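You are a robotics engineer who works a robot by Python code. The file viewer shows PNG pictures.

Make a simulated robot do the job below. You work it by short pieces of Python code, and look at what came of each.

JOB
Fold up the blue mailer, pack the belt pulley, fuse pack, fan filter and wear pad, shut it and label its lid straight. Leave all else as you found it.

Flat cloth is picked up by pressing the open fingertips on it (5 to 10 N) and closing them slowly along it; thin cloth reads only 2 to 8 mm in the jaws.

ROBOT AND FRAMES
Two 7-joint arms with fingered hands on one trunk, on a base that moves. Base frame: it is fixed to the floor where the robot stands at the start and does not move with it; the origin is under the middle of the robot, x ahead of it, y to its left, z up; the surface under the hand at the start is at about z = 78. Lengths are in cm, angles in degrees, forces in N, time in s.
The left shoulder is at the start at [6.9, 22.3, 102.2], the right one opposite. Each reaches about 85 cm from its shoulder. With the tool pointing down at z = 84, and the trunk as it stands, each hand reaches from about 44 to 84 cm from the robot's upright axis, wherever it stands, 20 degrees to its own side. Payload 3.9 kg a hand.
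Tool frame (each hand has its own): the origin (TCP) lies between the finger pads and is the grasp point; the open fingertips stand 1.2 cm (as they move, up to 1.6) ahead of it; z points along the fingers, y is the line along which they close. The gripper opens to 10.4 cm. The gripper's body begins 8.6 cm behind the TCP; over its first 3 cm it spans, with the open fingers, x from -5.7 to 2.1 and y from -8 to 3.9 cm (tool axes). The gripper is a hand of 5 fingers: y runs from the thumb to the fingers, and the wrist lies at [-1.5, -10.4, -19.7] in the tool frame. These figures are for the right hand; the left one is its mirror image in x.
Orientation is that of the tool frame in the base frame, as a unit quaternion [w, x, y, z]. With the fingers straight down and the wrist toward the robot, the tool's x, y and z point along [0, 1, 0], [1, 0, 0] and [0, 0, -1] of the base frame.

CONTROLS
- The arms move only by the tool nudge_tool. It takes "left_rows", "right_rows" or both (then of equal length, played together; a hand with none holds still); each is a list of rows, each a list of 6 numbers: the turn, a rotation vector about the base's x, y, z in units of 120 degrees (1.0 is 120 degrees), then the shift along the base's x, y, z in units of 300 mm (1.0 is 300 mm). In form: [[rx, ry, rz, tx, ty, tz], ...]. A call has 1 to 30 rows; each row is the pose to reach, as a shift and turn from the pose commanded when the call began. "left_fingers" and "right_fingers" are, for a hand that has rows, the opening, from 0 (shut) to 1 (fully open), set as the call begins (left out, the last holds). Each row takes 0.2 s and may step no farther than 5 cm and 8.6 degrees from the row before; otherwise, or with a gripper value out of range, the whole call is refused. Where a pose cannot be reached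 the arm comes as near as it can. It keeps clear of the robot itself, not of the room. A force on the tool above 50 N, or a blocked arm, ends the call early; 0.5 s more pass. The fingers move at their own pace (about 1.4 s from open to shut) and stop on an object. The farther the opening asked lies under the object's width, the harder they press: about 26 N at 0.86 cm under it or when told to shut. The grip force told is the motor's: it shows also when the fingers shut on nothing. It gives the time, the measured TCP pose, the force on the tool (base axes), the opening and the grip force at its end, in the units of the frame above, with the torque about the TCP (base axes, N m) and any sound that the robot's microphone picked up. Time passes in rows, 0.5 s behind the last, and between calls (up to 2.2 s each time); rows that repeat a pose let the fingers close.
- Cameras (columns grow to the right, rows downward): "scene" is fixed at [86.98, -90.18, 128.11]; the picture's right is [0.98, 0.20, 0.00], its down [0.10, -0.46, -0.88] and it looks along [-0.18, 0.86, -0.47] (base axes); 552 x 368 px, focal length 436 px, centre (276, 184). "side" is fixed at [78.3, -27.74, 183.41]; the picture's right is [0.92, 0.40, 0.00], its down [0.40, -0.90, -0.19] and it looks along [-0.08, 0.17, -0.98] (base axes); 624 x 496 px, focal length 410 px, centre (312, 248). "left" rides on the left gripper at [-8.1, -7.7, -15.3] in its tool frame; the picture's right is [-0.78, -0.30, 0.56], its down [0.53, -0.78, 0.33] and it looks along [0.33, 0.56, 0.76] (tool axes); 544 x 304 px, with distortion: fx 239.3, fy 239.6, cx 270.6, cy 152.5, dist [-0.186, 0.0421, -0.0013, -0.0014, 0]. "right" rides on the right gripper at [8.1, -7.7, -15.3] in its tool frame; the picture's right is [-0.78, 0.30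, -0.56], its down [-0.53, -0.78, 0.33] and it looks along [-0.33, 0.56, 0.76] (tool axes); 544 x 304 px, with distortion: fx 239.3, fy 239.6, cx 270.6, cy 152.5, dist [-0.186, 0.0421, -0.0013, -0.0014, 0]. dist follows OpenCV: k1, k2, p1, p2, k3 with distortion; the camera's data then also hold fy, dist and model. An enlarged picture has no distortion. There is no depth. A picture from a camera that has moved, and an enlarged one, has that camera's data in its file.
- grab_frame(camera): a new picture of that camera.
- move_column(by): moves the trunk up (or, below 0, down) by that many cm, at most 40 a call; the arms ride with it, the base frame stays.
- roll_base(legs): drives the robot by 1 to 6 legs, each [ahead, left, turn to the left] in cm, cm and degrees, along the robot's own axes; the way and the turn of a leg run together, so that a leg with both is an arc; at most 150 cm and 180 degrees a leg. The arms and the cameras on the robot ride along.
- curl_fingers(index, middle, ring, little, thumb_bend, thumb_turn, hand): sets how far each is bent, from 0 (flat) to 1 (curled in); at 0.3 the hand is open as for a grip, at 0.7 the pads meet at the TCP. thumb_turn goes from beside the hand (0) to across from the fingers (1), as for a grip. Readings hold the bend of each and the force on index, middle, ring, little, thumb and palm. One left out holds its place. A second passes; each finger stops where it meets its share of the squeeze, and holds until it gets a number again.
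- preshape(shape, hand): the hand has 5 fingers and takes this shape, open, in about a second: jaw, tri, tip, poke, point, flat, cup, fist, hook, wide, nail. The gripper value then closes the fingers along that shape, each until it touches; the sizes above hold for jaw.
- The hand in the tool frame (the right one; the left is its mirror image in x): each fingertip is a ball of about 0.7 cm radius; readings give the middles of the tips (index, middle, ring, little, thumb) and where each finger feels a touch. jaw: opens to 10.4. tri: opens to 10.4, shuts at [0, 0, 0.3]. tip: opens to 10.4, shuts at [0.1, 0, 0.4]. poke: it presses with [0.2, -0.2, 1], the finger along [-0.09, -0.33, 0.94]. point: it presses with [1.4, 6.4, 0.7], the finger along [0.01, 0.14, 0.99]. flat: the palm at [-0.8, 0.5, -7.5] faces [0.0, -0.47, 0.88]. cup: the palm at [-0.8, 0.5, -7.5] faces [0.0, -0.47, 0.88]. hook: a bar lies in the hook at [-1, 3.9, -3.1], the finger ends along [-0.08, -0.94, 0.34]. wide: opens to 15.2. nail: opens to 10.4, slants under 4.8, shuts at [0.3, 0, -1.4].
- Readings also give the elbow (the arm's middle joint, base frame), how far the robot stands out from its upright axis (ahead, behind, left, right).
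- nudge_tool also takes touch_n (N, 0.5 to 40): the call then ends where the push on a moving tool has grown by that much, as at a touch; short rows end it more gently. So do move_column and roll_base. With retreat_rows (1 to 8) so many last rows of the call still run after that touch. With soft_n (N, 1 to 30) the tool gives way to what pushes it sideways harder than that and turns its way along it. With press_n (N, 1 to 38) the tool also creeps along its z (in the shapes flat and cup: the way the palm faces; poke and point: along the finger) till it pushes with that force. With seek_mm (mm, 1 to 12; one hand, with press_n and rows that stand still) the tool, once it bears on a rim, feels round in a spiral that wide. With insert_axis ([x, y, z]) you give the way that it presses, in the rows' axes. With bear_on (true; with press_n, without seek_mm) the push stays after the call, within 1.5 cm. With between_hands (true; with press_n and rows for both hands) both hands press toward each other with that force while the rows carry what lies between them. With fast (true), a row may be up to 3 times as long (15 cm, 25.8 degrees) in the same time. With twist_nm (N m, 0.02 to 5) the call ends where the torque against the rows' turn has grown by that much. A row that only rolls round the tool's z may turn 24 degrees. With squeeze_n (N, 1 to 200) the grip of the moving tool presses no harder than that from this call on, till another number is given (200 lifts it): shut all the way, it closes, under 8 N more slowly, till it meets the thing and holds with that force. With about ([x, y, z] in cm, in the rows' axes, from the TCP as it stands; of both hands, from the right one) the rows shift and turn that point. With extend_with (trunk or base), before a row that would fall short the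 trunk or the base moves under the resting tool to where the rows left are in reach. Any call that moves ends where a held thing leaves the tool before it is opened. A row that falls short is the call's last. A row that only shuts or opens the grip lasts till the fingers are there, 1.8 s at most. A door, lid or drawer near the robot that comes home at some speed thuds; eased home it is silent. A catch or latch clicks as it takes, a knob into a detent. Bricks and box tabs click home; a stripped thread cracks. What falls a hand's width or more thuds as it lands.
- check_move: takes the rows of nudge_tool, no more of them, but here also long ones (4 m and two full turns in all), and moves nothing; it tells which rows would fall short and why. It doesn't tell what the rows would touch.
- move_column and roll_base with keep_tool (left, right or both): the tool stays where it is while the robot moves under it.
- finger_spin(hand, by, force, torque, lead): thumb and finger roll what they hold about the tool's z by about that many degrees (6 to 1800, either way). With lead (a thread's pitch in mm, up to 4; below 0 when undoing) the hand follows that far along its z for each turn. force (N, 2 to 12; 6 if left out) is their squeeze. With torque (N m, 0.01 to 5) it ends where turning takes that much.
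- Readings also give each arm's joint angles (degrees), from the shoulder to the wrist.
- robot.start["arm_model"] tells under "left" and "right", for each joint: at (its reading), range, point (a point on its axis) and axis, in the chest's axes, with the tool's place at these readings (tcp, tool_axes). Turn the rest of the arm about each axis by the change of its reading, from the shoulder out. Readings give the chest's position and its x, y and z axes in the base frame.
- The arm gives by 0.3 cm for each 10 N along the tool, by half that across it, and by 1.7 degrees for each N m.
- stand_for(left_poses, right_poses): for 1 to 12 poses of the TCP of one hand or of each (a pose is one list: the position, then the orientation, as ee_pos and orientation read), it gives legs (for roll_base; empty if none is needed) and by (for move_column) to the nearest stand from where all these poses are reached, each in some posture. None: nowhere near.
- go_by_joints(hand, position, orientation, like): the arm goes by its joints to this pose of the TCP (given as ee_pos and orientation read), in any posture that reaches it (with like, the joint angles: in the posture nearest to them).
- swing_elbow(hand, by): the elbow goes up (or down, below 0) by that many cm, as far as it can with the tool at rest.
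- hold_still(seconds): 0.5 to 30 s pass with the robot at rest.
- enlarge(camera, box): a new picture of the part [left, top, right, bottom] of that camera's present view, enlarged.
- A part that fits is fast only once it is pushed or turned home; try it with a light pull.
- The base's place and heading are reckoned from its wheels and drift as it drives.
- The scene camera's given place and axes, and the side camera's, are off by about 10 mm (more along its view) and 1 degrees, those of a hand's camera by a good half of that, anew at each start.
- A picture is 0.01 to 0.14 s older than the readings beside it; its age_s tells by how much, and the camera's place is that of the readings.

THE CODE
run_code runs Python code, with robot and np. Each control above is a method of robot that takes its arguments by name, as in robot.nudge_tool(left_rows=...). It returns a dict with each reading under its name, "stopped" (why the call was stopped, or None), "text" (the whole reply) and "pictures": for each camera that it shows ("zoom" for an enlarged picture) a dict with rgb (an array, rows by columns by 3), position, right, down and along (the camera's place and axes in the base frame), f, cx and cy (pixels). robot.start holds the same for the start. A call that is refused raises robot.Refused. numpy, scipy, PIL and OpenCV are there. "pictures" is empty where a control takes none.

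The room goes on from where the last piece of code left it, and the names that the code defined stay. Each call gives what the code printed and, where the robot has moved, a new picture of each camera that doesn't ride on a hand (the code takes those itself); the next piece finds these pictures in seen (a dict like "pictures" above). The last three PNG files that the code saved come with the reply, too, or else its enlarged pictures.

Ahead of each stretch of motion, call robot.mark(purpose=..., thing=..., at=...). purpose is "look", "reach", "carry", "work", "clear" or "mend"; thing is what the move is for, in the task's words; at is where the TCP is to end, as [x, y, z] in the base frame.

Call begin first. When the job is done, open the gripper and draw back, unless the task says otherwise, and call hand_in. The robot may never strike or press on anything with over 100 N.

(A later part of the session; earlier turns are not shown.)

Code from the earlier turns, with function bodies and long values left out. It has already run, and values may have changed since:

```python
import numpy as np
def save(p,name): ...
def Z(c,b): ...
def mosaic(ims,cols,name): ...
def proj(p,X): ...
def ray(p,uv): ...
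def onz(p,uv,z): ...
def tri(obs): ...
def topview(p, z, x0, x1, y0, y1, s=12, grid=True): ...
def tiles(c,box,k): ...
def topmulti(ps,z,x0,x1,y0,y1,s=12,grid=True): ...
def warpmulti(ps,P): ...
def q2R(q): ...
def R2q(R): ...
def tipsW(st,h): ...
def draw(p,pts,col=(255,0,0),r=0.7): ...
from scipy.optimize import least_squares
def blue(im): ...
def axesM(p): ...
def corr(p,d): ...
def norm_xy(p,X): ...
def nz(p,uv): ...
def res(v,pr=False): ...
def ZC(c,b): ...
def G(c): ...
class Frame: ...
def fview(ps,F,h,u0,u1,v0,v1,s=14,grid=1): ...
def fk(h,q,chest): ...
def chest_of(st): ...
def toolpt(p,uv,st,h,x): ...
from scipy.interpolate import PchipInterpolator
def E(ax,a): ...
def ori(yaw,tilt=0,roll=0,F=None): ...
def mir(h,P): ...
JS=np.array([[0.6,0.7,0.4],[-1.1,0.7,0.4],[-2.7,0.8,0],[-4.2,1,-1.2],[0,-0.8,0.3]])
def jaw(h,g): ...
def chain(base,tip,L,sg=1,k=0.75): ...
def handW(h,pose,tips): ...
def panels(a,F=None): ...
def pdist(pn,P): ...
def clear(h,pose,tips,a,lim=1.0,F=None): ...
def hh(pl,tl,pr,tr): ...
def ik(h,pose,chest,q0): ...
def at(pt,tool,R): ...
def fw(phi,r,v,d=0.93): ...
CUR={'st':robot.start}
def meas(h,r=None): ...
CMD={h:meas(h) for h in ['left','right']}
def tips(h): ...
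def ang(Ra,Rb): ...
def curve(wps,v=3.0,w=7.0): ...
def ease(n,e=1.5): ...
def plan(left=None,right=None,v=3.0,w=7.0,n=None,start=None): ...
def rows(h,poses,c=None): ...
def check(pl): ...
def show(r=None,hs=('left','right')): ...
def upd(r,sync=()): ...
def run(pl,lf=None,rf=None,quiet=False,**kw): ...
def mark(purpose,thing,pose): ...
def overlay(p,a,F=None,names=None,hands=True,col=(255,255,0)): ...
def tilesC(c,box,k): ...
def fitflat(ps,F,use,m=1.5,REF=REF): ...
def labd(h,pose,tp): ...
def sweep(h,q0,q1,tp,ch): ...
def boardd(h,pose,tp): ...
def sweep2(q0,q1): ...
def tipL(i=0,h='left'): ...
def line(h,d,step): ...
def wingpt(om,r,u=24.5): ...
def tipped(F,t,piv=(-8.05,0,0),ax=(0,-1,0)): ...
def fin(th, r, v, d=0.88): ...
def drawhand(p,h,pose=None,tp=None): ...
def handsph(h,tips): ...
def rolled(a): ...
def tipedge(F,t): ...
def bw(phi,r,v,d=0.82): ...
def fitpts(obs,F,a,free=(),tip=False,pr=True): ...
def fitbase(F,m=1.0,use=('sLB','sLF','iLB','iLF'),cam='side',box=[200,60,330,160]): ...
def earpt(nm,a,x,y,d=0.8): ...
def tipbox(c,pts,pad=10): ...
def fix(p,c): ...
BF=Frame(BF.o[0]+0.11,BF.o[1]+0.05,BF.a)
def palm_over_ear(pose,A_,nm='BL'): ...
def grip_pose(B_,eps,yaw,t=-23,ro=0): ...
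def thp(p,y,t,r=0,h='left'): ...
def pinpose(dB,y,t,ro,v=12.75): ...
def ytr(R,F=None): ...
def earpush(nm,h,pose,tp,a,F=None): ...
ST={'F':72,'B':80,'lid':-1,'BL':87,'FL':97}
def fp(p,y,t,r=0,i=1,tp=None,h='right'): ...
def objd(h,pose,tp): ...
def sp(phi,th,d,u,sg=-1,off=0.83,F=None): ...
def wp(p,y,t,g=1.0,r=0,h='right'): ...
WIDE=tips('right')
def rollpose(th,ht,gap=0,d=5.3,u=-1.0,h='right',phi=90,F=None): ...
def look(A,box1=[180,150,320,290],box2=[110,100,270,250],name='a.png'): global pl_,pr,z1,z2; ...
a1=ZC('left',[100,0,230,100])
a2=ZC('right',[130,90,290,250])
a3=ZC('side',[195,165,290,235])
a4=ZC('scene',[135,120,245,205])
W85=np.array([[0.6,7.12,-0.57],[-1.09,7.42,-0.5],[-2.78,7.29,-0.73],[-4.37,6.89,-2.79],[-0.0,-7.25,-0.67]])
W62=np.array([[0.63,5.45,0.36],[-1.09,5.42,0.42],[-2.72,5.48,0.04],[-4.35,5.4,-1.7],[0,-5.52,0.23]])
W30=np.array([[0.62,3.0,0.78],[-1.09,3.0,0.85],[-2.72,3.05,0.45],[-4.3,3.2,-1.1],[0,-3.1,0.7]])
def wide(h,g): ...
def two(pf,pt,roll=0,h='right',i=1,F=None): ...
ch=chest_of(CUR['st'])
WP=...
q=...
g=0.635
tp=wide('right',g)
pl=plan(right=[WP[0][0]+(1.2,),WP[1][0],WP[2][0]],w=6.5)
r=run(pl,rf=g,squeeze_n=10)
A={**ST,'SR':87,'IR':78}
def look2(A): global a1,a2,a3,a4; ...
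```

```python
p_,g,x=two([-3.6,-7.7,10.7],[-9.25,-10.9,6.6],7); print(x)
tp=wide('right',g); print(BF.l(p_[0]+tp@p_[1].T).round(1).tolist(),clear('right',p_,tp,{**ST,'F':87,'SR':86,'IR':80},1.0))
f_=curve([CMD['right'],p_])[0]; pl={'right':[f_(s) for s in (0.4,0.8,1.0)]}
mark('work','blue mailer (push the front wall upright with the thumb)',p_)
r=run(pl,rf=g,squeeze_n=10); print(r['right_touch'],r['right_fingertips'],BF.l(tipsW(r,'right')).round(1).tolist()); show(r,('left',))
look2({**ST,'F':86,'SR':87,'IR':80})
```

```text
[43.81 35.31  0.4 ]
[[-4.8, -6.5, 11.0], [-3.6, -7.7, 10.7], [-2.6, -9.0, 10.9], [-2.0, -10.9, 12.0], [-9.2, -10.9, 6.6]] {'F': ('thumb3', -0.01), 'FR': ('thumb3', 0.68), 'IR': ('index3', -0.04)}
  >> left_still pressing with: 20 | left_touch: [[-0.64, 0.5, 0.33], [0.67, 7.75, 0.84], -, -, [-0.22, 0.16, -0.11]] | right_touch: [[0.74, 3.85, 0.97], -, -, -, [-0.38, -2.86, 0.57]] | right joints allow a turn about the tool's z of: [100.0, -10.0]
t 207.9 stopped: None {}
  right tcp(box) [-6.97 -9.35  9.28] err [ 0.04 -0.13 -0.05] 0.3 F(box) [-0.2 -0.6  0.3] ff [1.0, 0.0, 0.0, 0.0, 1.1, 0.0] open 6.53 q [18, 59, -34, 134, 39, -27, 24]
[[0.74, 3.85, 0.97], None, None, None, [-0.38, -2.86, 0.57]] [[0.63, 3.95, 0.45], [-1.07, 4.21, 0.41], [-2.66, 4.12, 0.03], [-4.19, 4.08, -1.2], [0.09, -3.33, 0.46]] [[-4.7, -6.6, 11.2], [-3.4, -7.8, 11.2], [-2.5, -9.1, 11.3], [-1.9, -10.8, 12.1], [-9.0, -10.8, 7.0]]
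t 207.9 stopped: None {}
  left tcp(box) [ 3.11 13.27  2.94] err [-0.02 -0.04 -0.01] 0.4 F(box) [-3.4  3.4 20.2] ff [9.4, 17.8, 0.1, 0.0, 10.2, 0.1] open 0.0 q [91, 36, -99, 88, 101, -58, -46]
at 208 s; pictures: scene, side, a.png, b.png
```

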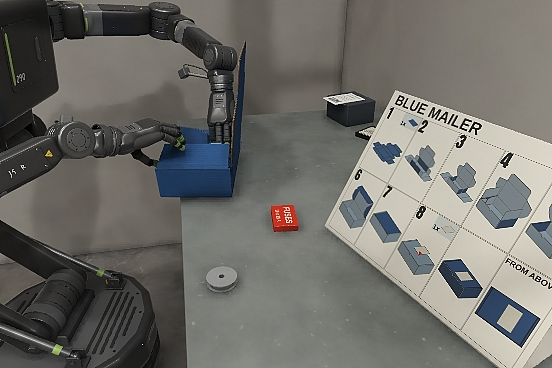

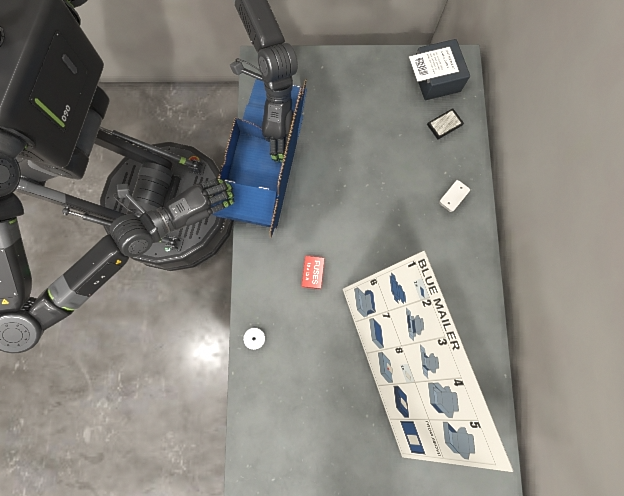

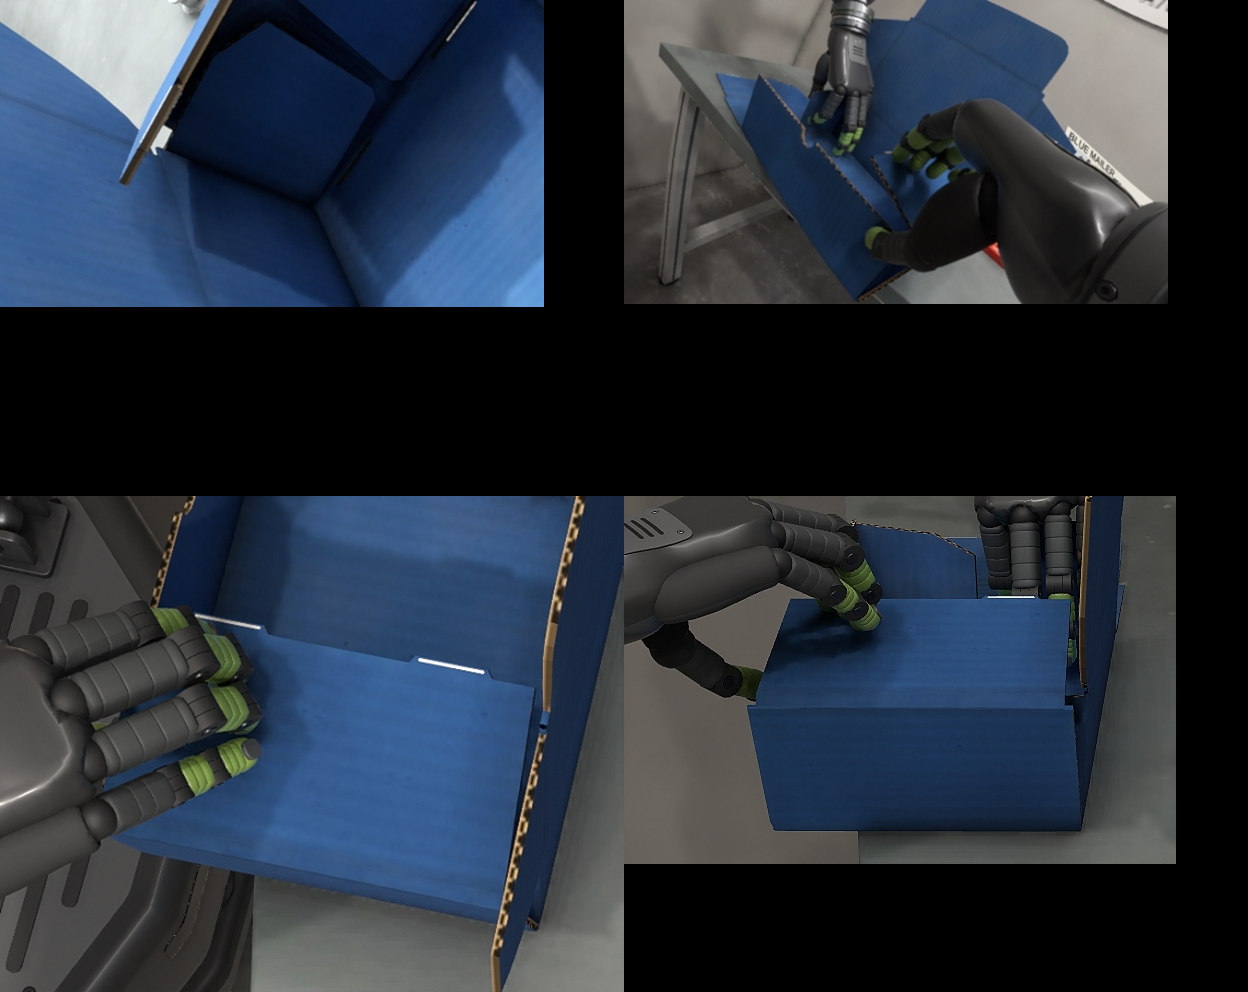

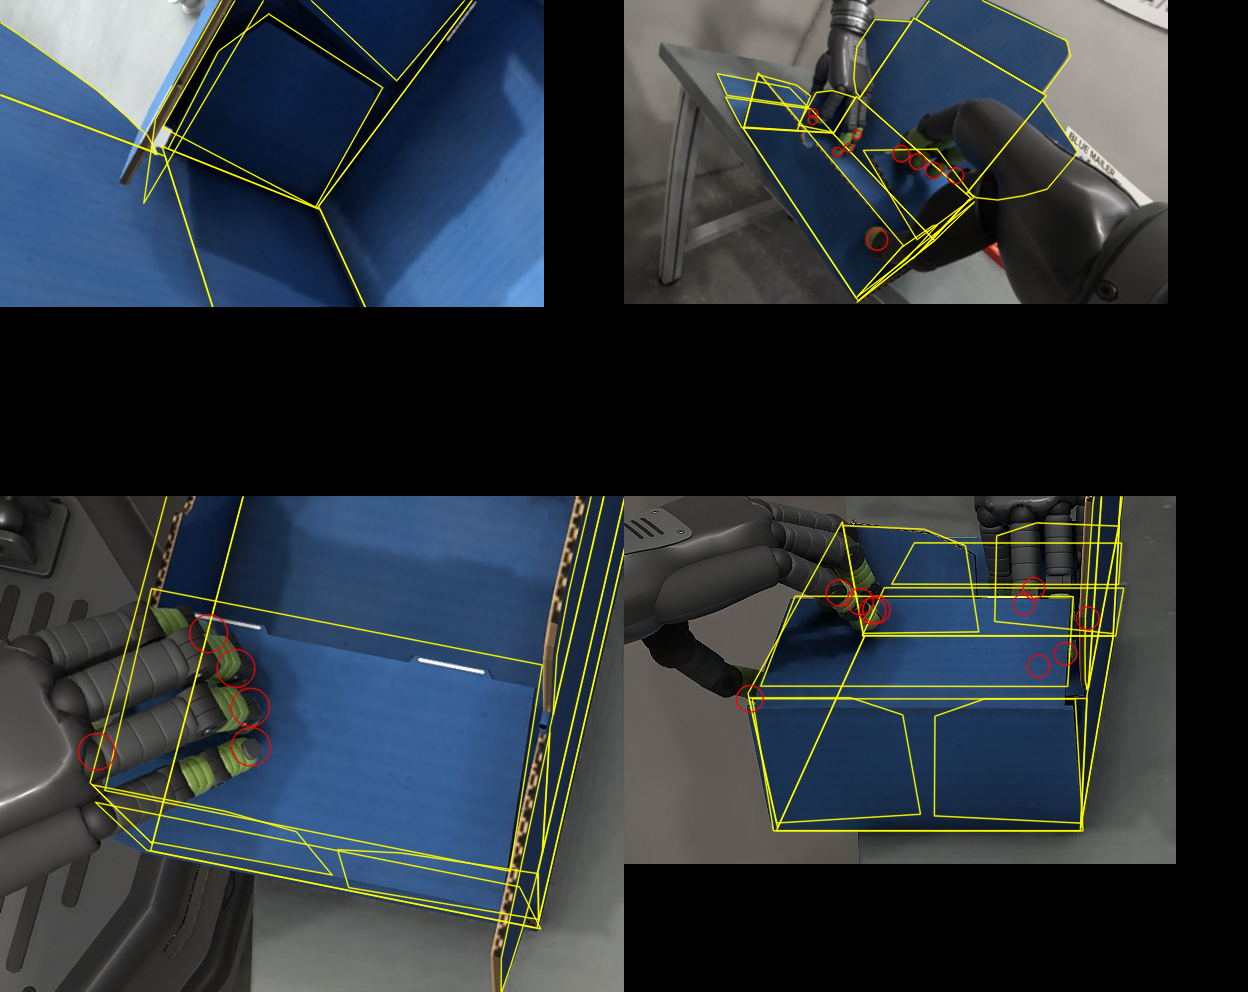

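```python
tp=tips('right')
def twofix(vh,pt,roll,tp,h='right',i=1,x0=(40,25)):
    pt=np.array(pt,float)
    s=least_squares(lambda x:(BF.R.T@(ori(x[0],x[1],roll)@(tp[i]-tp[4])))[1:]-(np.array(vh)-pt[1:]),x0)
    return at(BF.w(pt),tp[4],ori(s.x[0],s.x[1],roll))
S=[(85,94,[-9.2,-10.8,6.1],3),(87,108,[-9.17,-10.8,5.1],-4),(87,122,[-9.12,-10.9,4.2],-10)]
W_=[twofix(sp(a,b,5.8,0)[1:],pt,ro,tp) for a,b,pt,ro in S]; q=np.array(CUR['st']['right_joint angles'])
for (a,b,pt,ro),p_ in zip(S,W_):
    q,er=ik('right',p_,ch,q); print(ytr(p_[1]),q.round(),BF.l(p_[0]+tp@p_[1].T).round(1).tolist(),clear('right',p_,tp,{**ST,'F':87.5,'SR':a,'IR':b},0.9))
pl=plan(right=W_,v=0.9,w=4); print(len(pl['right'])); check(pl)
```

```text
[44.4 27.1  3. ] [ 26.  56. -39. 133.  41. -39.  21.] [[-4.8, -6.0, 9.4], [-3.5, -7.1, 9.5], [-2.5, -8.4, 9.7], [-1.9, -9.9, 10.7], [-9.2, -10.8, 6.1]] {'F': ('thumb3', 0.02), 'FR': ('thumb3', 0.79), 'IR': ('index3', -0.04)}
[43.  20.2 -4. ] [ 30.  51. -43. 135.  34. -53.  21.] [[-4.7, -5.6, 7.6], [-3.3, -6.7, 7.8], [-2.4, -8.0, 8.3], [-1.8, -9.4, 9.5], [-9.2, -10.8, 5.1]] {'F': ('thumb3', 0.03), 'FR': ('thumb3', 0.87), 'IR': ('middle3', 0.04)}
[ 38.5  15.1 -10. ] [ 32.  45. -47. 135.  24. -67.  24.] [[-4.2, -5.8, 6.0], [-2.9, -7.0, 6.4], [-2.1, -8.3, 7.0], [-1.6, -9.5, 8.4], [-9.1, -10.9, 4.2]] {'F': ('thumb3', 0.02), 'FR': ('thumb3', 0.81), 'IR': ('ring3', -0.05)}
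9
check: every row is in reach
right fingertips at the last pose, as now bent (base frame): [[44.3, -3.7, 83.9], [45.8, -4.5, 84.2], [46.8, -5.7, 84.8], [47.6, -6.7, 86.3], [41.4, -8.4, 82.7]]
at 208 s; pictures: scene, side
```

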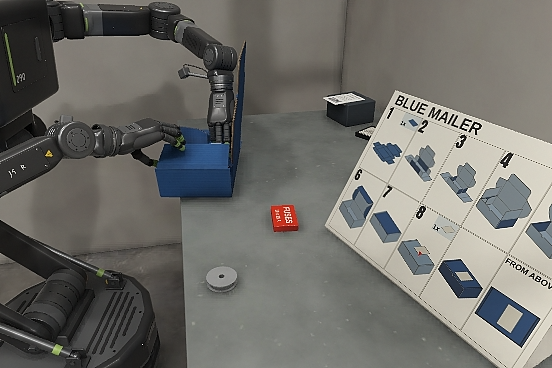

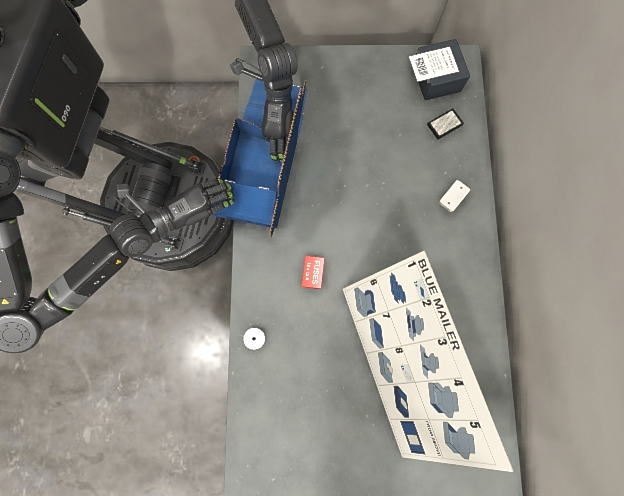

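```python
mark('work','blue mailer (roll the right inner wall over the ears)',W_[-1])
r=run(pl,touch_n=10); print(r['right_touch'],r['right_fingertips'],BF.l(tipsW(r,'right')).round(1).tolist()); show(r,('left',))
look2({**ST,'F':87,'SR':87,'IR':122})
```

```text
>> left_still pressing with: 20 | left_touch: [[-0.67, 0.49, 0.35], [0.73, 7.83, 0.9], -, -, [-0.18, 0.21, -0.15]] | right_touch: [-, [-1.5, 3.82, 1.13], -, -, -] | right joints allow a turn about the tool's z of: [90.0, -270.0] | stopped in row 9 (right hand): the held thing left the tool; the commanded pose is now the measured one
t 211.1 stopped: stopped in row 9 (right hand): the held thing left the tool; the commanded pose is now the measured one {}
  right tcp(box) [-6.74 -8.81  5.73] err [0. 0. 0.] 0.0 F(box) [-0.6  0.   1.8] ff [0.1, 1.5, 0.1, 0.0, 0.0, 0.0] open 5.92 q [32, 45, -46, 136, 24, -67, 24]
[None, [-1.5, 3.82, 1.13], None, None, None] [[0.56, 3.66, 0.38], [-1.11, 3.85, 0.37], [-2.78, 3.74, -0.03], [-4.17, 3.96, -1.14], [-0.01, -3.79, 0.16]] [[-4.3, -6.0, 6.2], [-3.2, -7.2, 6.6], [-2.3, -8.6, 7.2], [-1.6, -9.5, 8.5], [-9.4, -11.2, 4.6]]
t 211.1 stopped: stopped in row 9 (right hand): the held thing left the tool; the commanded pose is now the measured one {}
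  left tcp(box) [ 3.11 13.31  2.92] err [-0.02  0.   -0.03] 0.6 F(box) [-3.1  4.1 19.6] ff [9.2, 18.1, 0.0, 0.0, 10.1, 0.1] open 0.0 q [91, 36, -99, 88, 101, -58, -46]
at 211 s; pictures: scene, side, a.png, b.png
```

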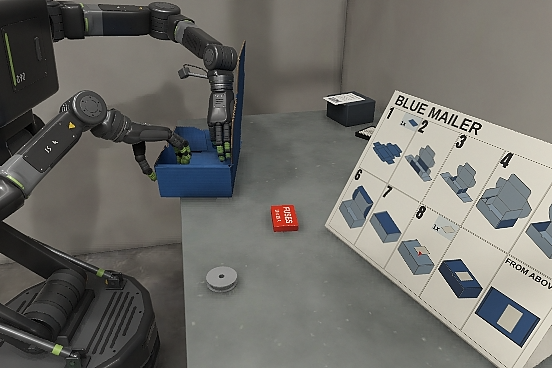

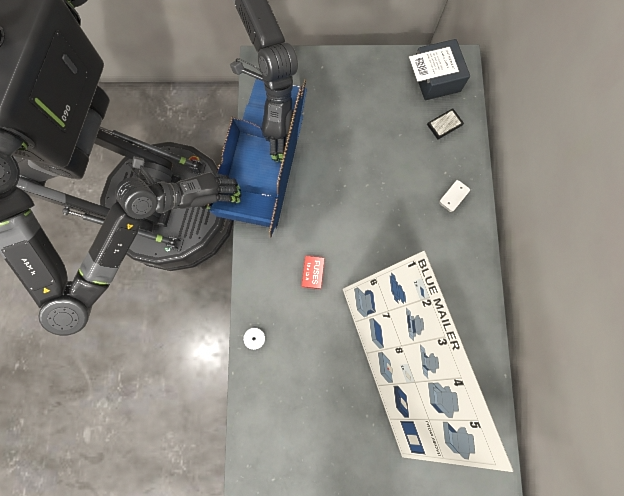

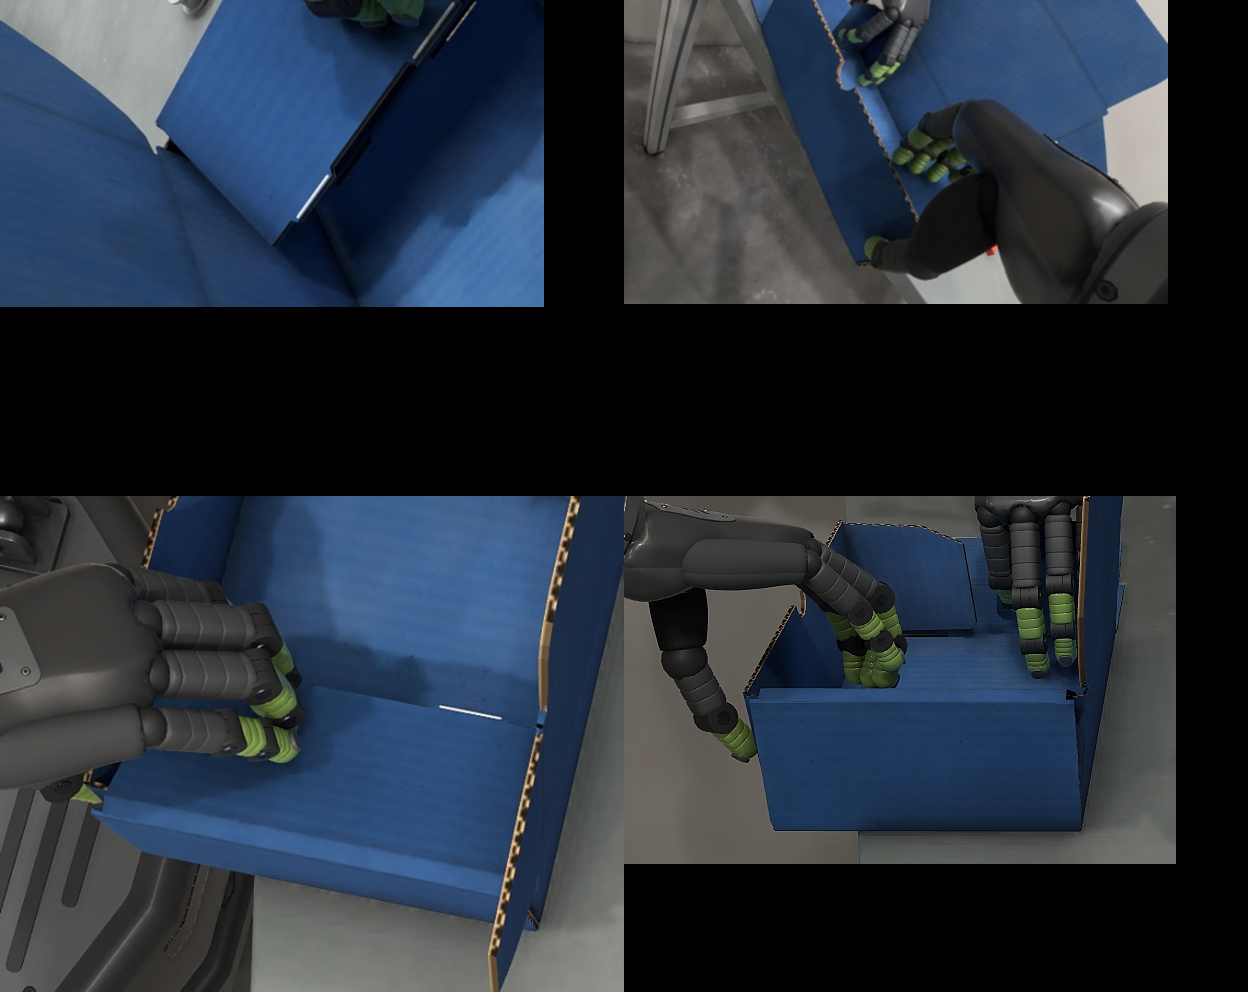

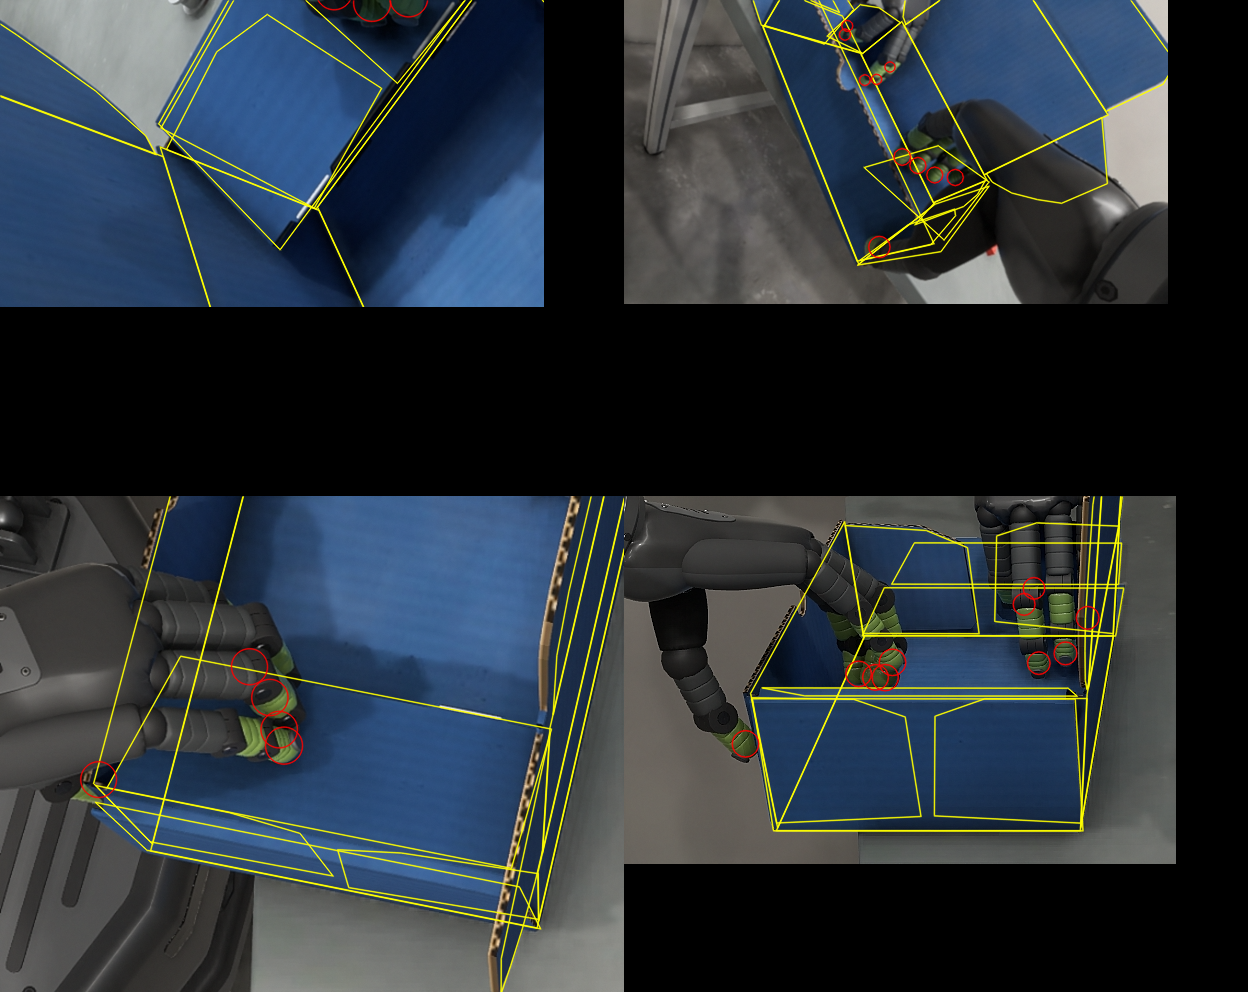

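```python
ST.update({'F':84.5,'SR':86,'IR':124})
CMD['right']=meas('right'); g=0.53; tp=wide('right',g)
def fpg(p,y,t,ro,tp,i=1): return at(BF.w(p),tp[i],ori(y,t,ro))
W_=[fpg([-3.3,-7.3,6.5],48,15,-8,tp),fpg([-3.0,-7.3,6.45],68,16,-4,tp),fpg([-2.6,-7.3,6.4],90,17,0,tp)]
pl=plan(right=W_,w=7)
for p_ in pl['right']: print(BF.l(p_[0]+tp@p_[1].T).round(1).tolist(),clear('right',p_,tp,ST,1.2))
c=check(pl)
if 'every row is in reach' in c['text']:
    mark('work','blue mailer (thumb back to the right outer wall)',W_[-1])
    r=run(pl,rf=g,squeeze_n=10); print(r['right_touch'],r['right_fingertips'],BF.l(tipsW(r,'right')).round(1).tolist()); show(r,('left',))
    look2(ST)
```

```text
[[-3.8, -5.5, 6.3], [-2.7, -6.8, 6.5], [-1.7, -8.0, 7.2], [-1.2, -9.3, 9.0], [-10.2, -12.4, 4.1]] {'F': ('thumb3', 0.88), 'FR': ('thumb3', 1.0), 'IR': ('ring3', 0.41)}
[[-4.5, -6.1, 6.3], [-3.3, -7.3, 6.5], [-2.1, -8.4, 7.1], [-1.4, -9.6, 8.9], [-10.1, -13.6, 4.1]] {'IR': ('middle3', 0.17)}
[[-4.8, -6.3, 6.4], [-3.4, -7.3, 6.5], [-2.2, -8.3, 7.1], [-1.3, -9.4, 8.8], [-9.5, -14.4, 4.0]] {'SR': ('thumb3', 1.14), 'IR': ('middle3', 0.15)}
[[-4.7, -6.5, 6.4], [-3.2, -7.3, 6.5], [-1.9, -8.1, 7.0], [-0.8, -9.2, 8.8], [-8.5, -15.0, 4.0]] {'IR': ('middle3', 0.13)}
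[[-4.6, -6.6, 6.4], [-3.0, -7.3, 6.5], [-1.5, -7.9, 7.0], [-0.3, -8.9, 8.7], [-7.4, -15.5, 3.9]] {'IR': ('middle3', 0.13)}
[[-4.5, -6.8, 6.4], [-2.9, -7.3, 6.4], [-1.4, -7.7, 6.9], [0.0, -8.6, 8.6], [-6.3, -15.9, 3.9]] {'IR': ('middle3', 0.13)}
[[-4.5, -7.0, 6.4], [-2.8, -7.3, 6.4], [-1.2, -7.6, 6.9], [0.3, -8.3, 8.5], [-5.2, -16.2, 3.8]] {'IR': ('middle3', 0.12)}
[[-4.4, -7.2, 6.5], [-2.6, -7.3, 6.4], [-1.0, -7.4, 6.8], [0.6, -7.9, 8.4], [-4.1, -16.4, 3.8]] {'IR': ('middle3', 0.09)}
[[-4.3, -7.3, 6.5], [-2.6, -7.3, 6.4], [-1.0, -7.3, 6.8], [0.6, -7.8, 8.4], [-3.7, -16.5, 3.8]] {'IR': ('middle3', 0.08)}
check: every row is in reach
right fingertips at the last pose, as now bent (base frame): [[45.2, -5.5, 84.3], [46.8, -5.0, 84.3], [48.5, -4.7, 84.7], [49.9, -4.6, 85.9], [47.3, -12.4, 82.3]]
  >> left_still pressing with: 20 | left_touch: [[-0.74, 0.46, 0.32], [0.76, 7.8, 0.91], -, -, [-0.17, 0.16, -0.1]] | right_touch: [[0.58, 4.26, 0.85], [-1.1, 4.3, 0.84], -, -, -] | right joints allow a turn about the tool's z of: [190.0, -140.0]
t 213.4 stopped: None {}
  right tcp(box) [ -3.55 -12.07   5.78] err [ 0.14 -0.08  0.19] 0.5 F(box) [-1.   1.1  1.9] ff [0.3, 1.3, 0.0, 0.0, 0.1, 0.1] open 7.71 q [50, 49, -49, 99, 108, -66, -60]
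[[0.58, 4.26, 0.85], [-1.1, 4.3, 0.84], None, None, None] [[0.55, 4.85, 0.42], [-1.03, 4.64, 0.39], [-2.78, 4.8, -0.03], [-4.23, 4.75, -1.5], [-0.12, -4.78, 0.18]] [[-4.1, -7.3, 6.8], [-2.6, -7.5, 6.8], [-0.8, -7.5, 7.2], [0.6, -7.9, 8.6], [-3.4, -16.6, 4.2]]
t 213.4 stopped: None {}
  left tcp(box) [ 3.13 13.29  2.92] err [-0.   -0.02 -0.03] 0.6 F(box) [-3.3  3.8 20.2] ff [9.4, 18.2, 0.0, 0.0, 10.2, 0.0] open 0.0 q [91, 36, -99, 88, 101, -58, -46]
at 213 s; pictures: scene, side, a.png, b.png
```

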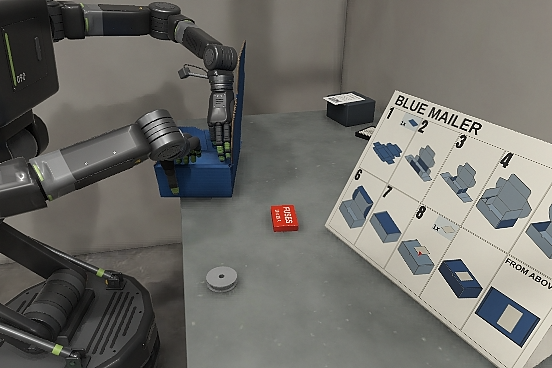

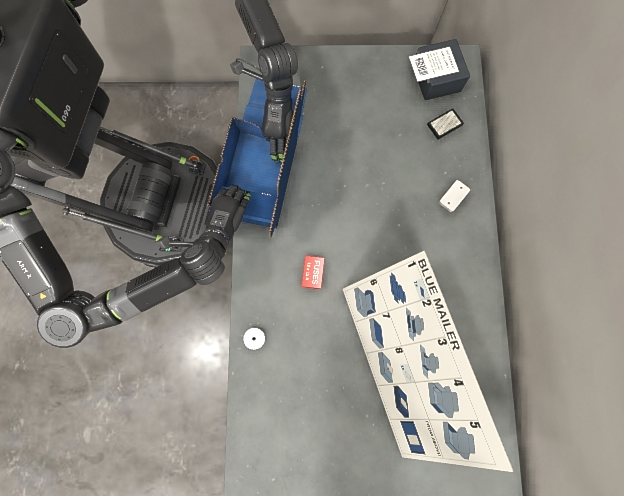

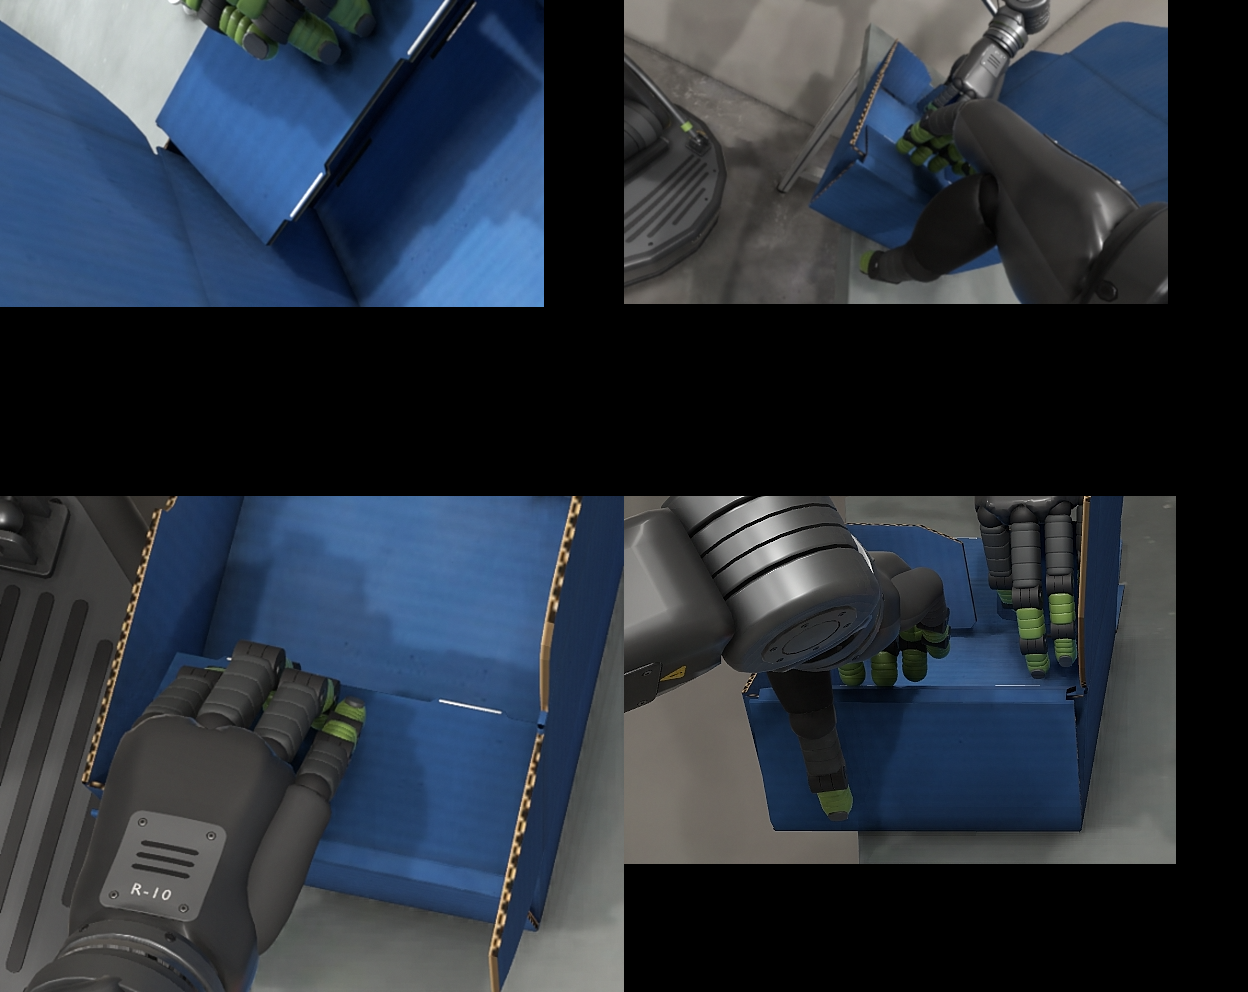

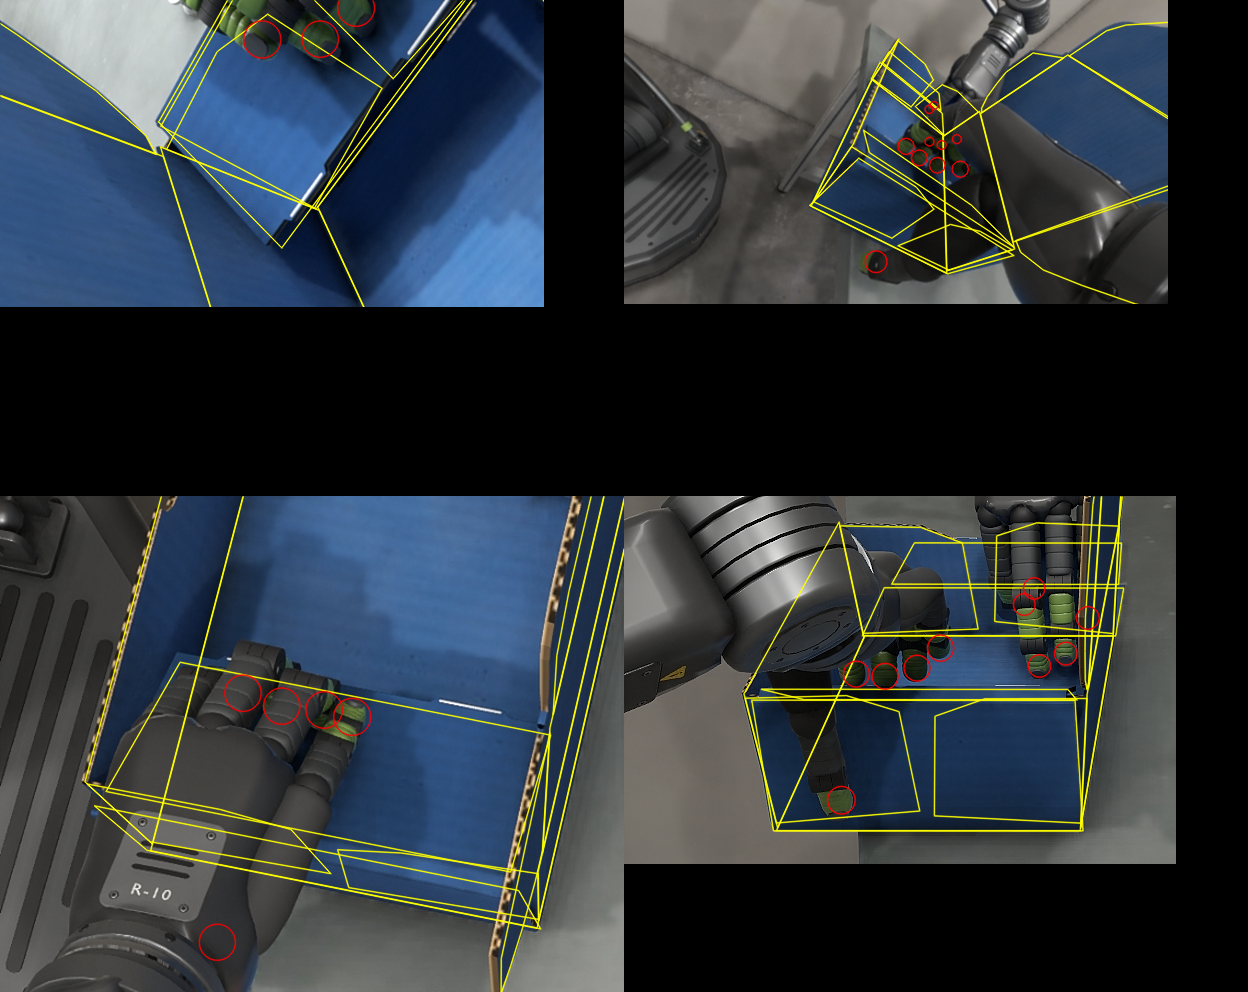

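```python
mark('work','blue mailer (roll the right inner wall down against the ears)',rollpose(178,3.0,u=-2.4)[0])
for th,ht,gap in [(138,3.7,0.25),(162,3.3,0.05)]:
    p_,g,t=rollpose(th,ht,gap,d=5.3,u=-2.4,phi=88.5); print(th,round(g,2),round(t))
    f_=curve([CMD['right'],p_])[0]
    r=run({'right':[f_(s) for s in (0.55,1)]},rf=g,squeeze_n=10); print(r['right_touch'],BF.l(tipsW(r,'right')).round(1).tolist())
    if np.linalg.norm(r['right_wrist_force'])>10 or r['stopped']: break
show(r,('left',))
look2({**ST,'SR':88.5,'IR':162})
```

```text
138 0.29 14
  >> left_still pressing with: 20 | left_touch: [[-0.73, 0.54, 0.22], [0.82, 7.72, 0.84], -, -, [-0.21, 0.16, -0.02]] | right_touch: [[0.62, 3.67, 0.79], [-1.14, 3.68, 0.88], [-2.72, 3.33, 0.43], -, -] | right joints allow a turn about the tool's z of: [190.0, -140.0]
t 214.4 stopped: None {}
  right tcp(box) [ -3.6  -10.94   5.19] err [-0.11  0.09 -0.05] 0.1 F(box) [-0.9  0.7  1.3] ff [1.2, 0.3, 0.4, 0.1, 0.0, 0.1] open 6.16 q [53, 47, -52, 100, 103, -66, -55]
[[0.62, 3.67, 0.79], [-1.14, 3.68, 0.88], [-2.72, 3.33, 0.43], None, None] [[-4.2, -6.9, 5.7], [-2.5, -6.7, 5.8], [-1.0, -7.3, 6.1], [0.6, -7.4, 7.3], [-3.6, -14.0, 4.1]]
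162 0.16 3
  >> left_still pressing with: 20 | left_touch: [[-0.65, 0.48, 0.26], [0.68, 7.76, 0.93], -, -, [-0.21, 0.17, -0.1]] | right_touch: [[0.54, 2.63, 0.68], [-1.11, 2.63, 0.72], -, -, [0.1, -1.48, 0.29]] | right joints allow a turn about the tool's z of: [190.0, -150.0] | stopped in row 2 (right hand): the held thing left the tool; the commanded pose is now the measured one
t 215.6 stopped: stopped in row 2 (right hand): the held thing left the tool; the commanded pose is now the measured one {}
  right tcp(box) [ -3.35 -11.26   4.66] err [0. 0. 0.] 0.0 F(box) [-0.5  2.3  0.6] ff [1.6, 0.6, 0.1, 0.0, 0.6, 0.0] open 4.34 q [55, 46, -54, 100, 98, -68, -51]
[[0.54, 2.63, 0.68], [-1.11, 2.63, 0.72], None, None, [0.1, -1.48, 0.29]] [[-3.9, -8.0, 4.6], [-2.3, -8.0, 4.7], [-0.7, -7.7, 5.1], [0.8, -8.5, 6.3], [-3.4, -13.6, 4.2]]
t 215.6 stopped: stopped in row 2 (right hand): the held thing left the tool; the commanded pose is now the measured one {}
  left tcp(box) [ 3.13 13.29  2.92] err [-0.   -0.02 -0.03] 0.5 F(box) [-4.   3.6 20.8] ff [9.3, 18.4, 0.0, 0.0, 10.2, 0.1] open 0.0 q [91, 36, -99, 88, 101, -58, -46]
at 216 s; pictures: scene, side, a.png, b.png
```

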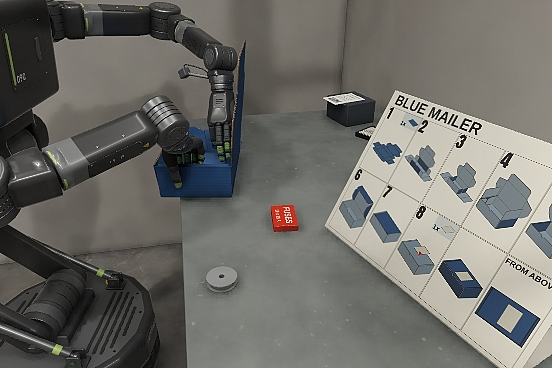

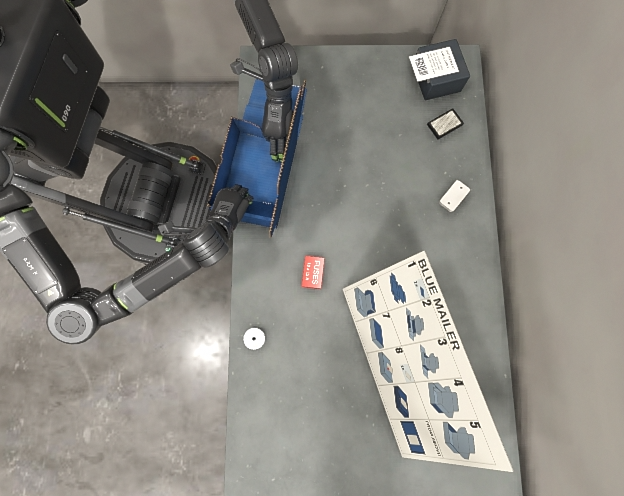

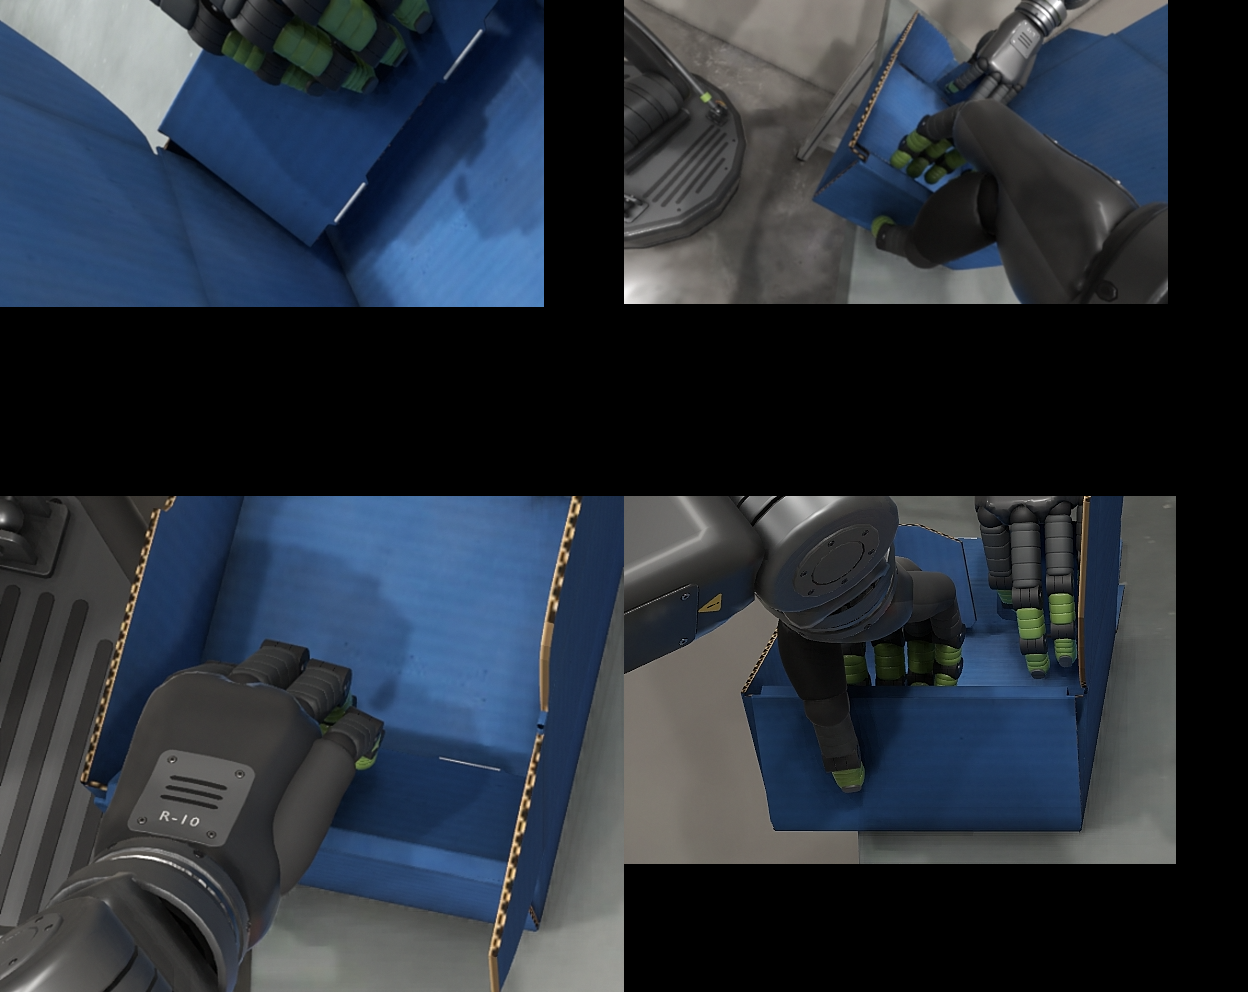

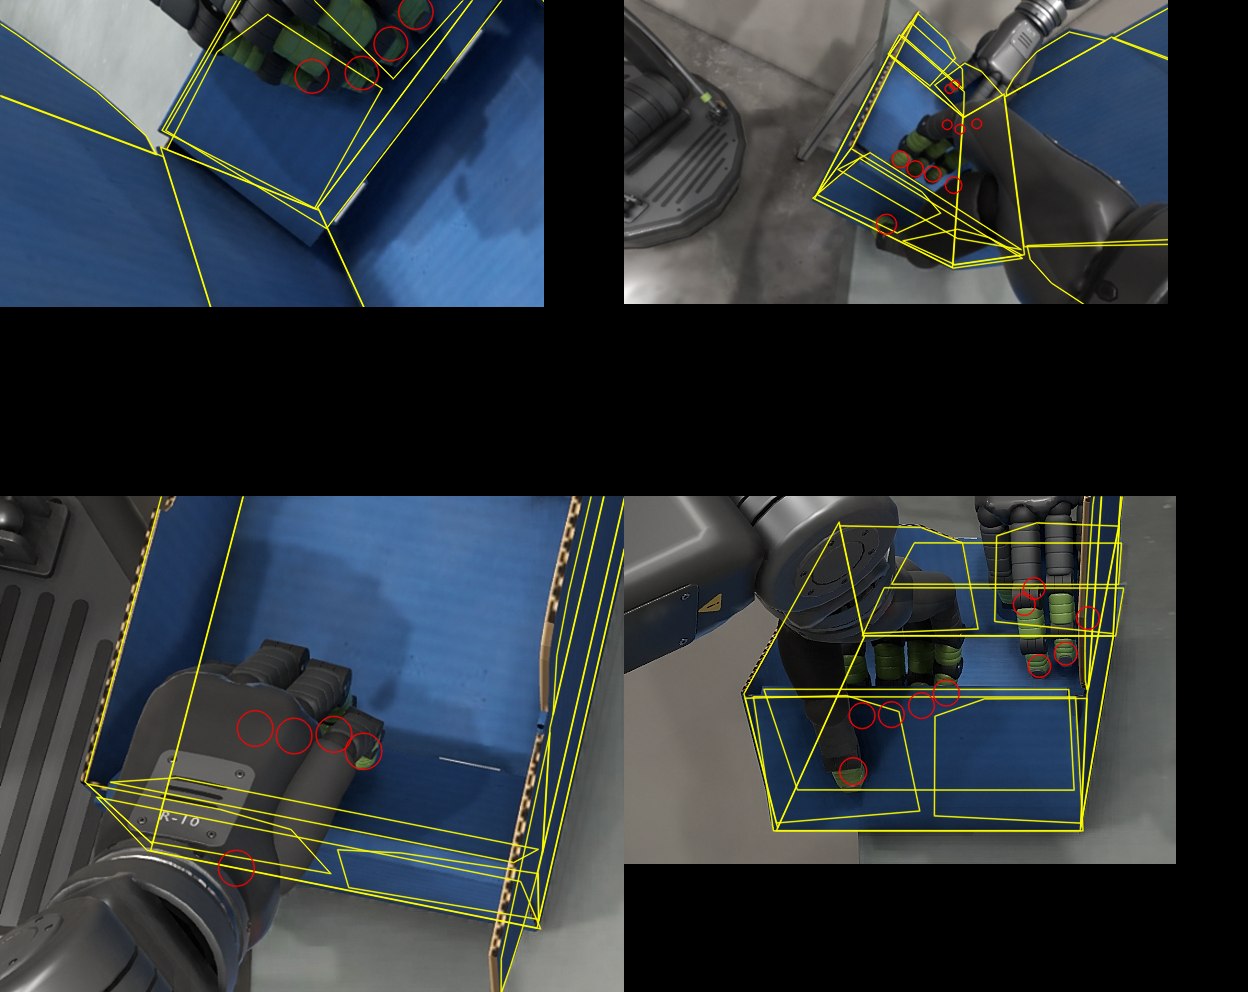

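```python
CMD['right']=meas('right')
p_=(BF.w([-3.4,-12.25,3.4]),ori(90,0,0)); f_=curve([CMD['right'],p_])[0]
r=run({'right':[f_(s) for s in (0.2,0.45,0.7,0.9,1,1,1)]},rf=0.0,squeeze_n=16); print(r['right_touch'],BF.l(tipsW(r,'right')).round(1).tolist(),r['right_finger_force'])
show(r,('left',))
look2({**ST,'SR':90,'IR':178})
```

```text
>> left_mean force: [-4.12, 3.22, 20.61] | left_still pressing with: 20 | left_touch: [[-0.67, 0.54, 0.27], [0.64, 7.72, 0.89], -, -, [-0.25, 0.25, -0.1]] | right_mean force: [0.06, 0.55, 2.7] | right_touch: [[0.52, 1.46, 0.35], [-1.12, 1.49, 0.4], -, -, [0.13, -0.3, 0.03]] | right joints allow a turn about the tool's z of: [120.0, -150.0]
t 217.5 stopped: None {}
  right tcp(box) [ -3.55 -12.26   3.29] err [-0.15 -0.01 -0.11] 0.4 F(box) [ 0.3 -1.   3. ] ff [6.4, 2.1, 0.0, 0.0, 8.8, 0.0] open 2.42 q [58, 46, -57, 101, 92, -71, -46]
[[0.52, 1.46, 0.35], [-1.12, 1.49, 0.4], None, None, [0.13, -0.3, 0.03]] [[-4.2, -10.4, 3.0], [-2.5, -10.3, 3.0], [-0.9, -9.8, 3.5], [0.6, -10.4, 4.5], [-3.6, -13.2, 3.3]] 16.1
t 217.5 stopped: None {}
  left tcp(box) [ 3.14 13.29  2.92] err [ 0.01 -0.02 -0.03] 0.5 F(box) [-4.   3.7 21.1] ff [9.4, 18.6, 0.0, 0.0, 10.3, 0.0] open 0.0 q [91, 36, -99, 88, 101, -58, -46]
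at 218 s; pictures: scene, side, a.png, b.png
```

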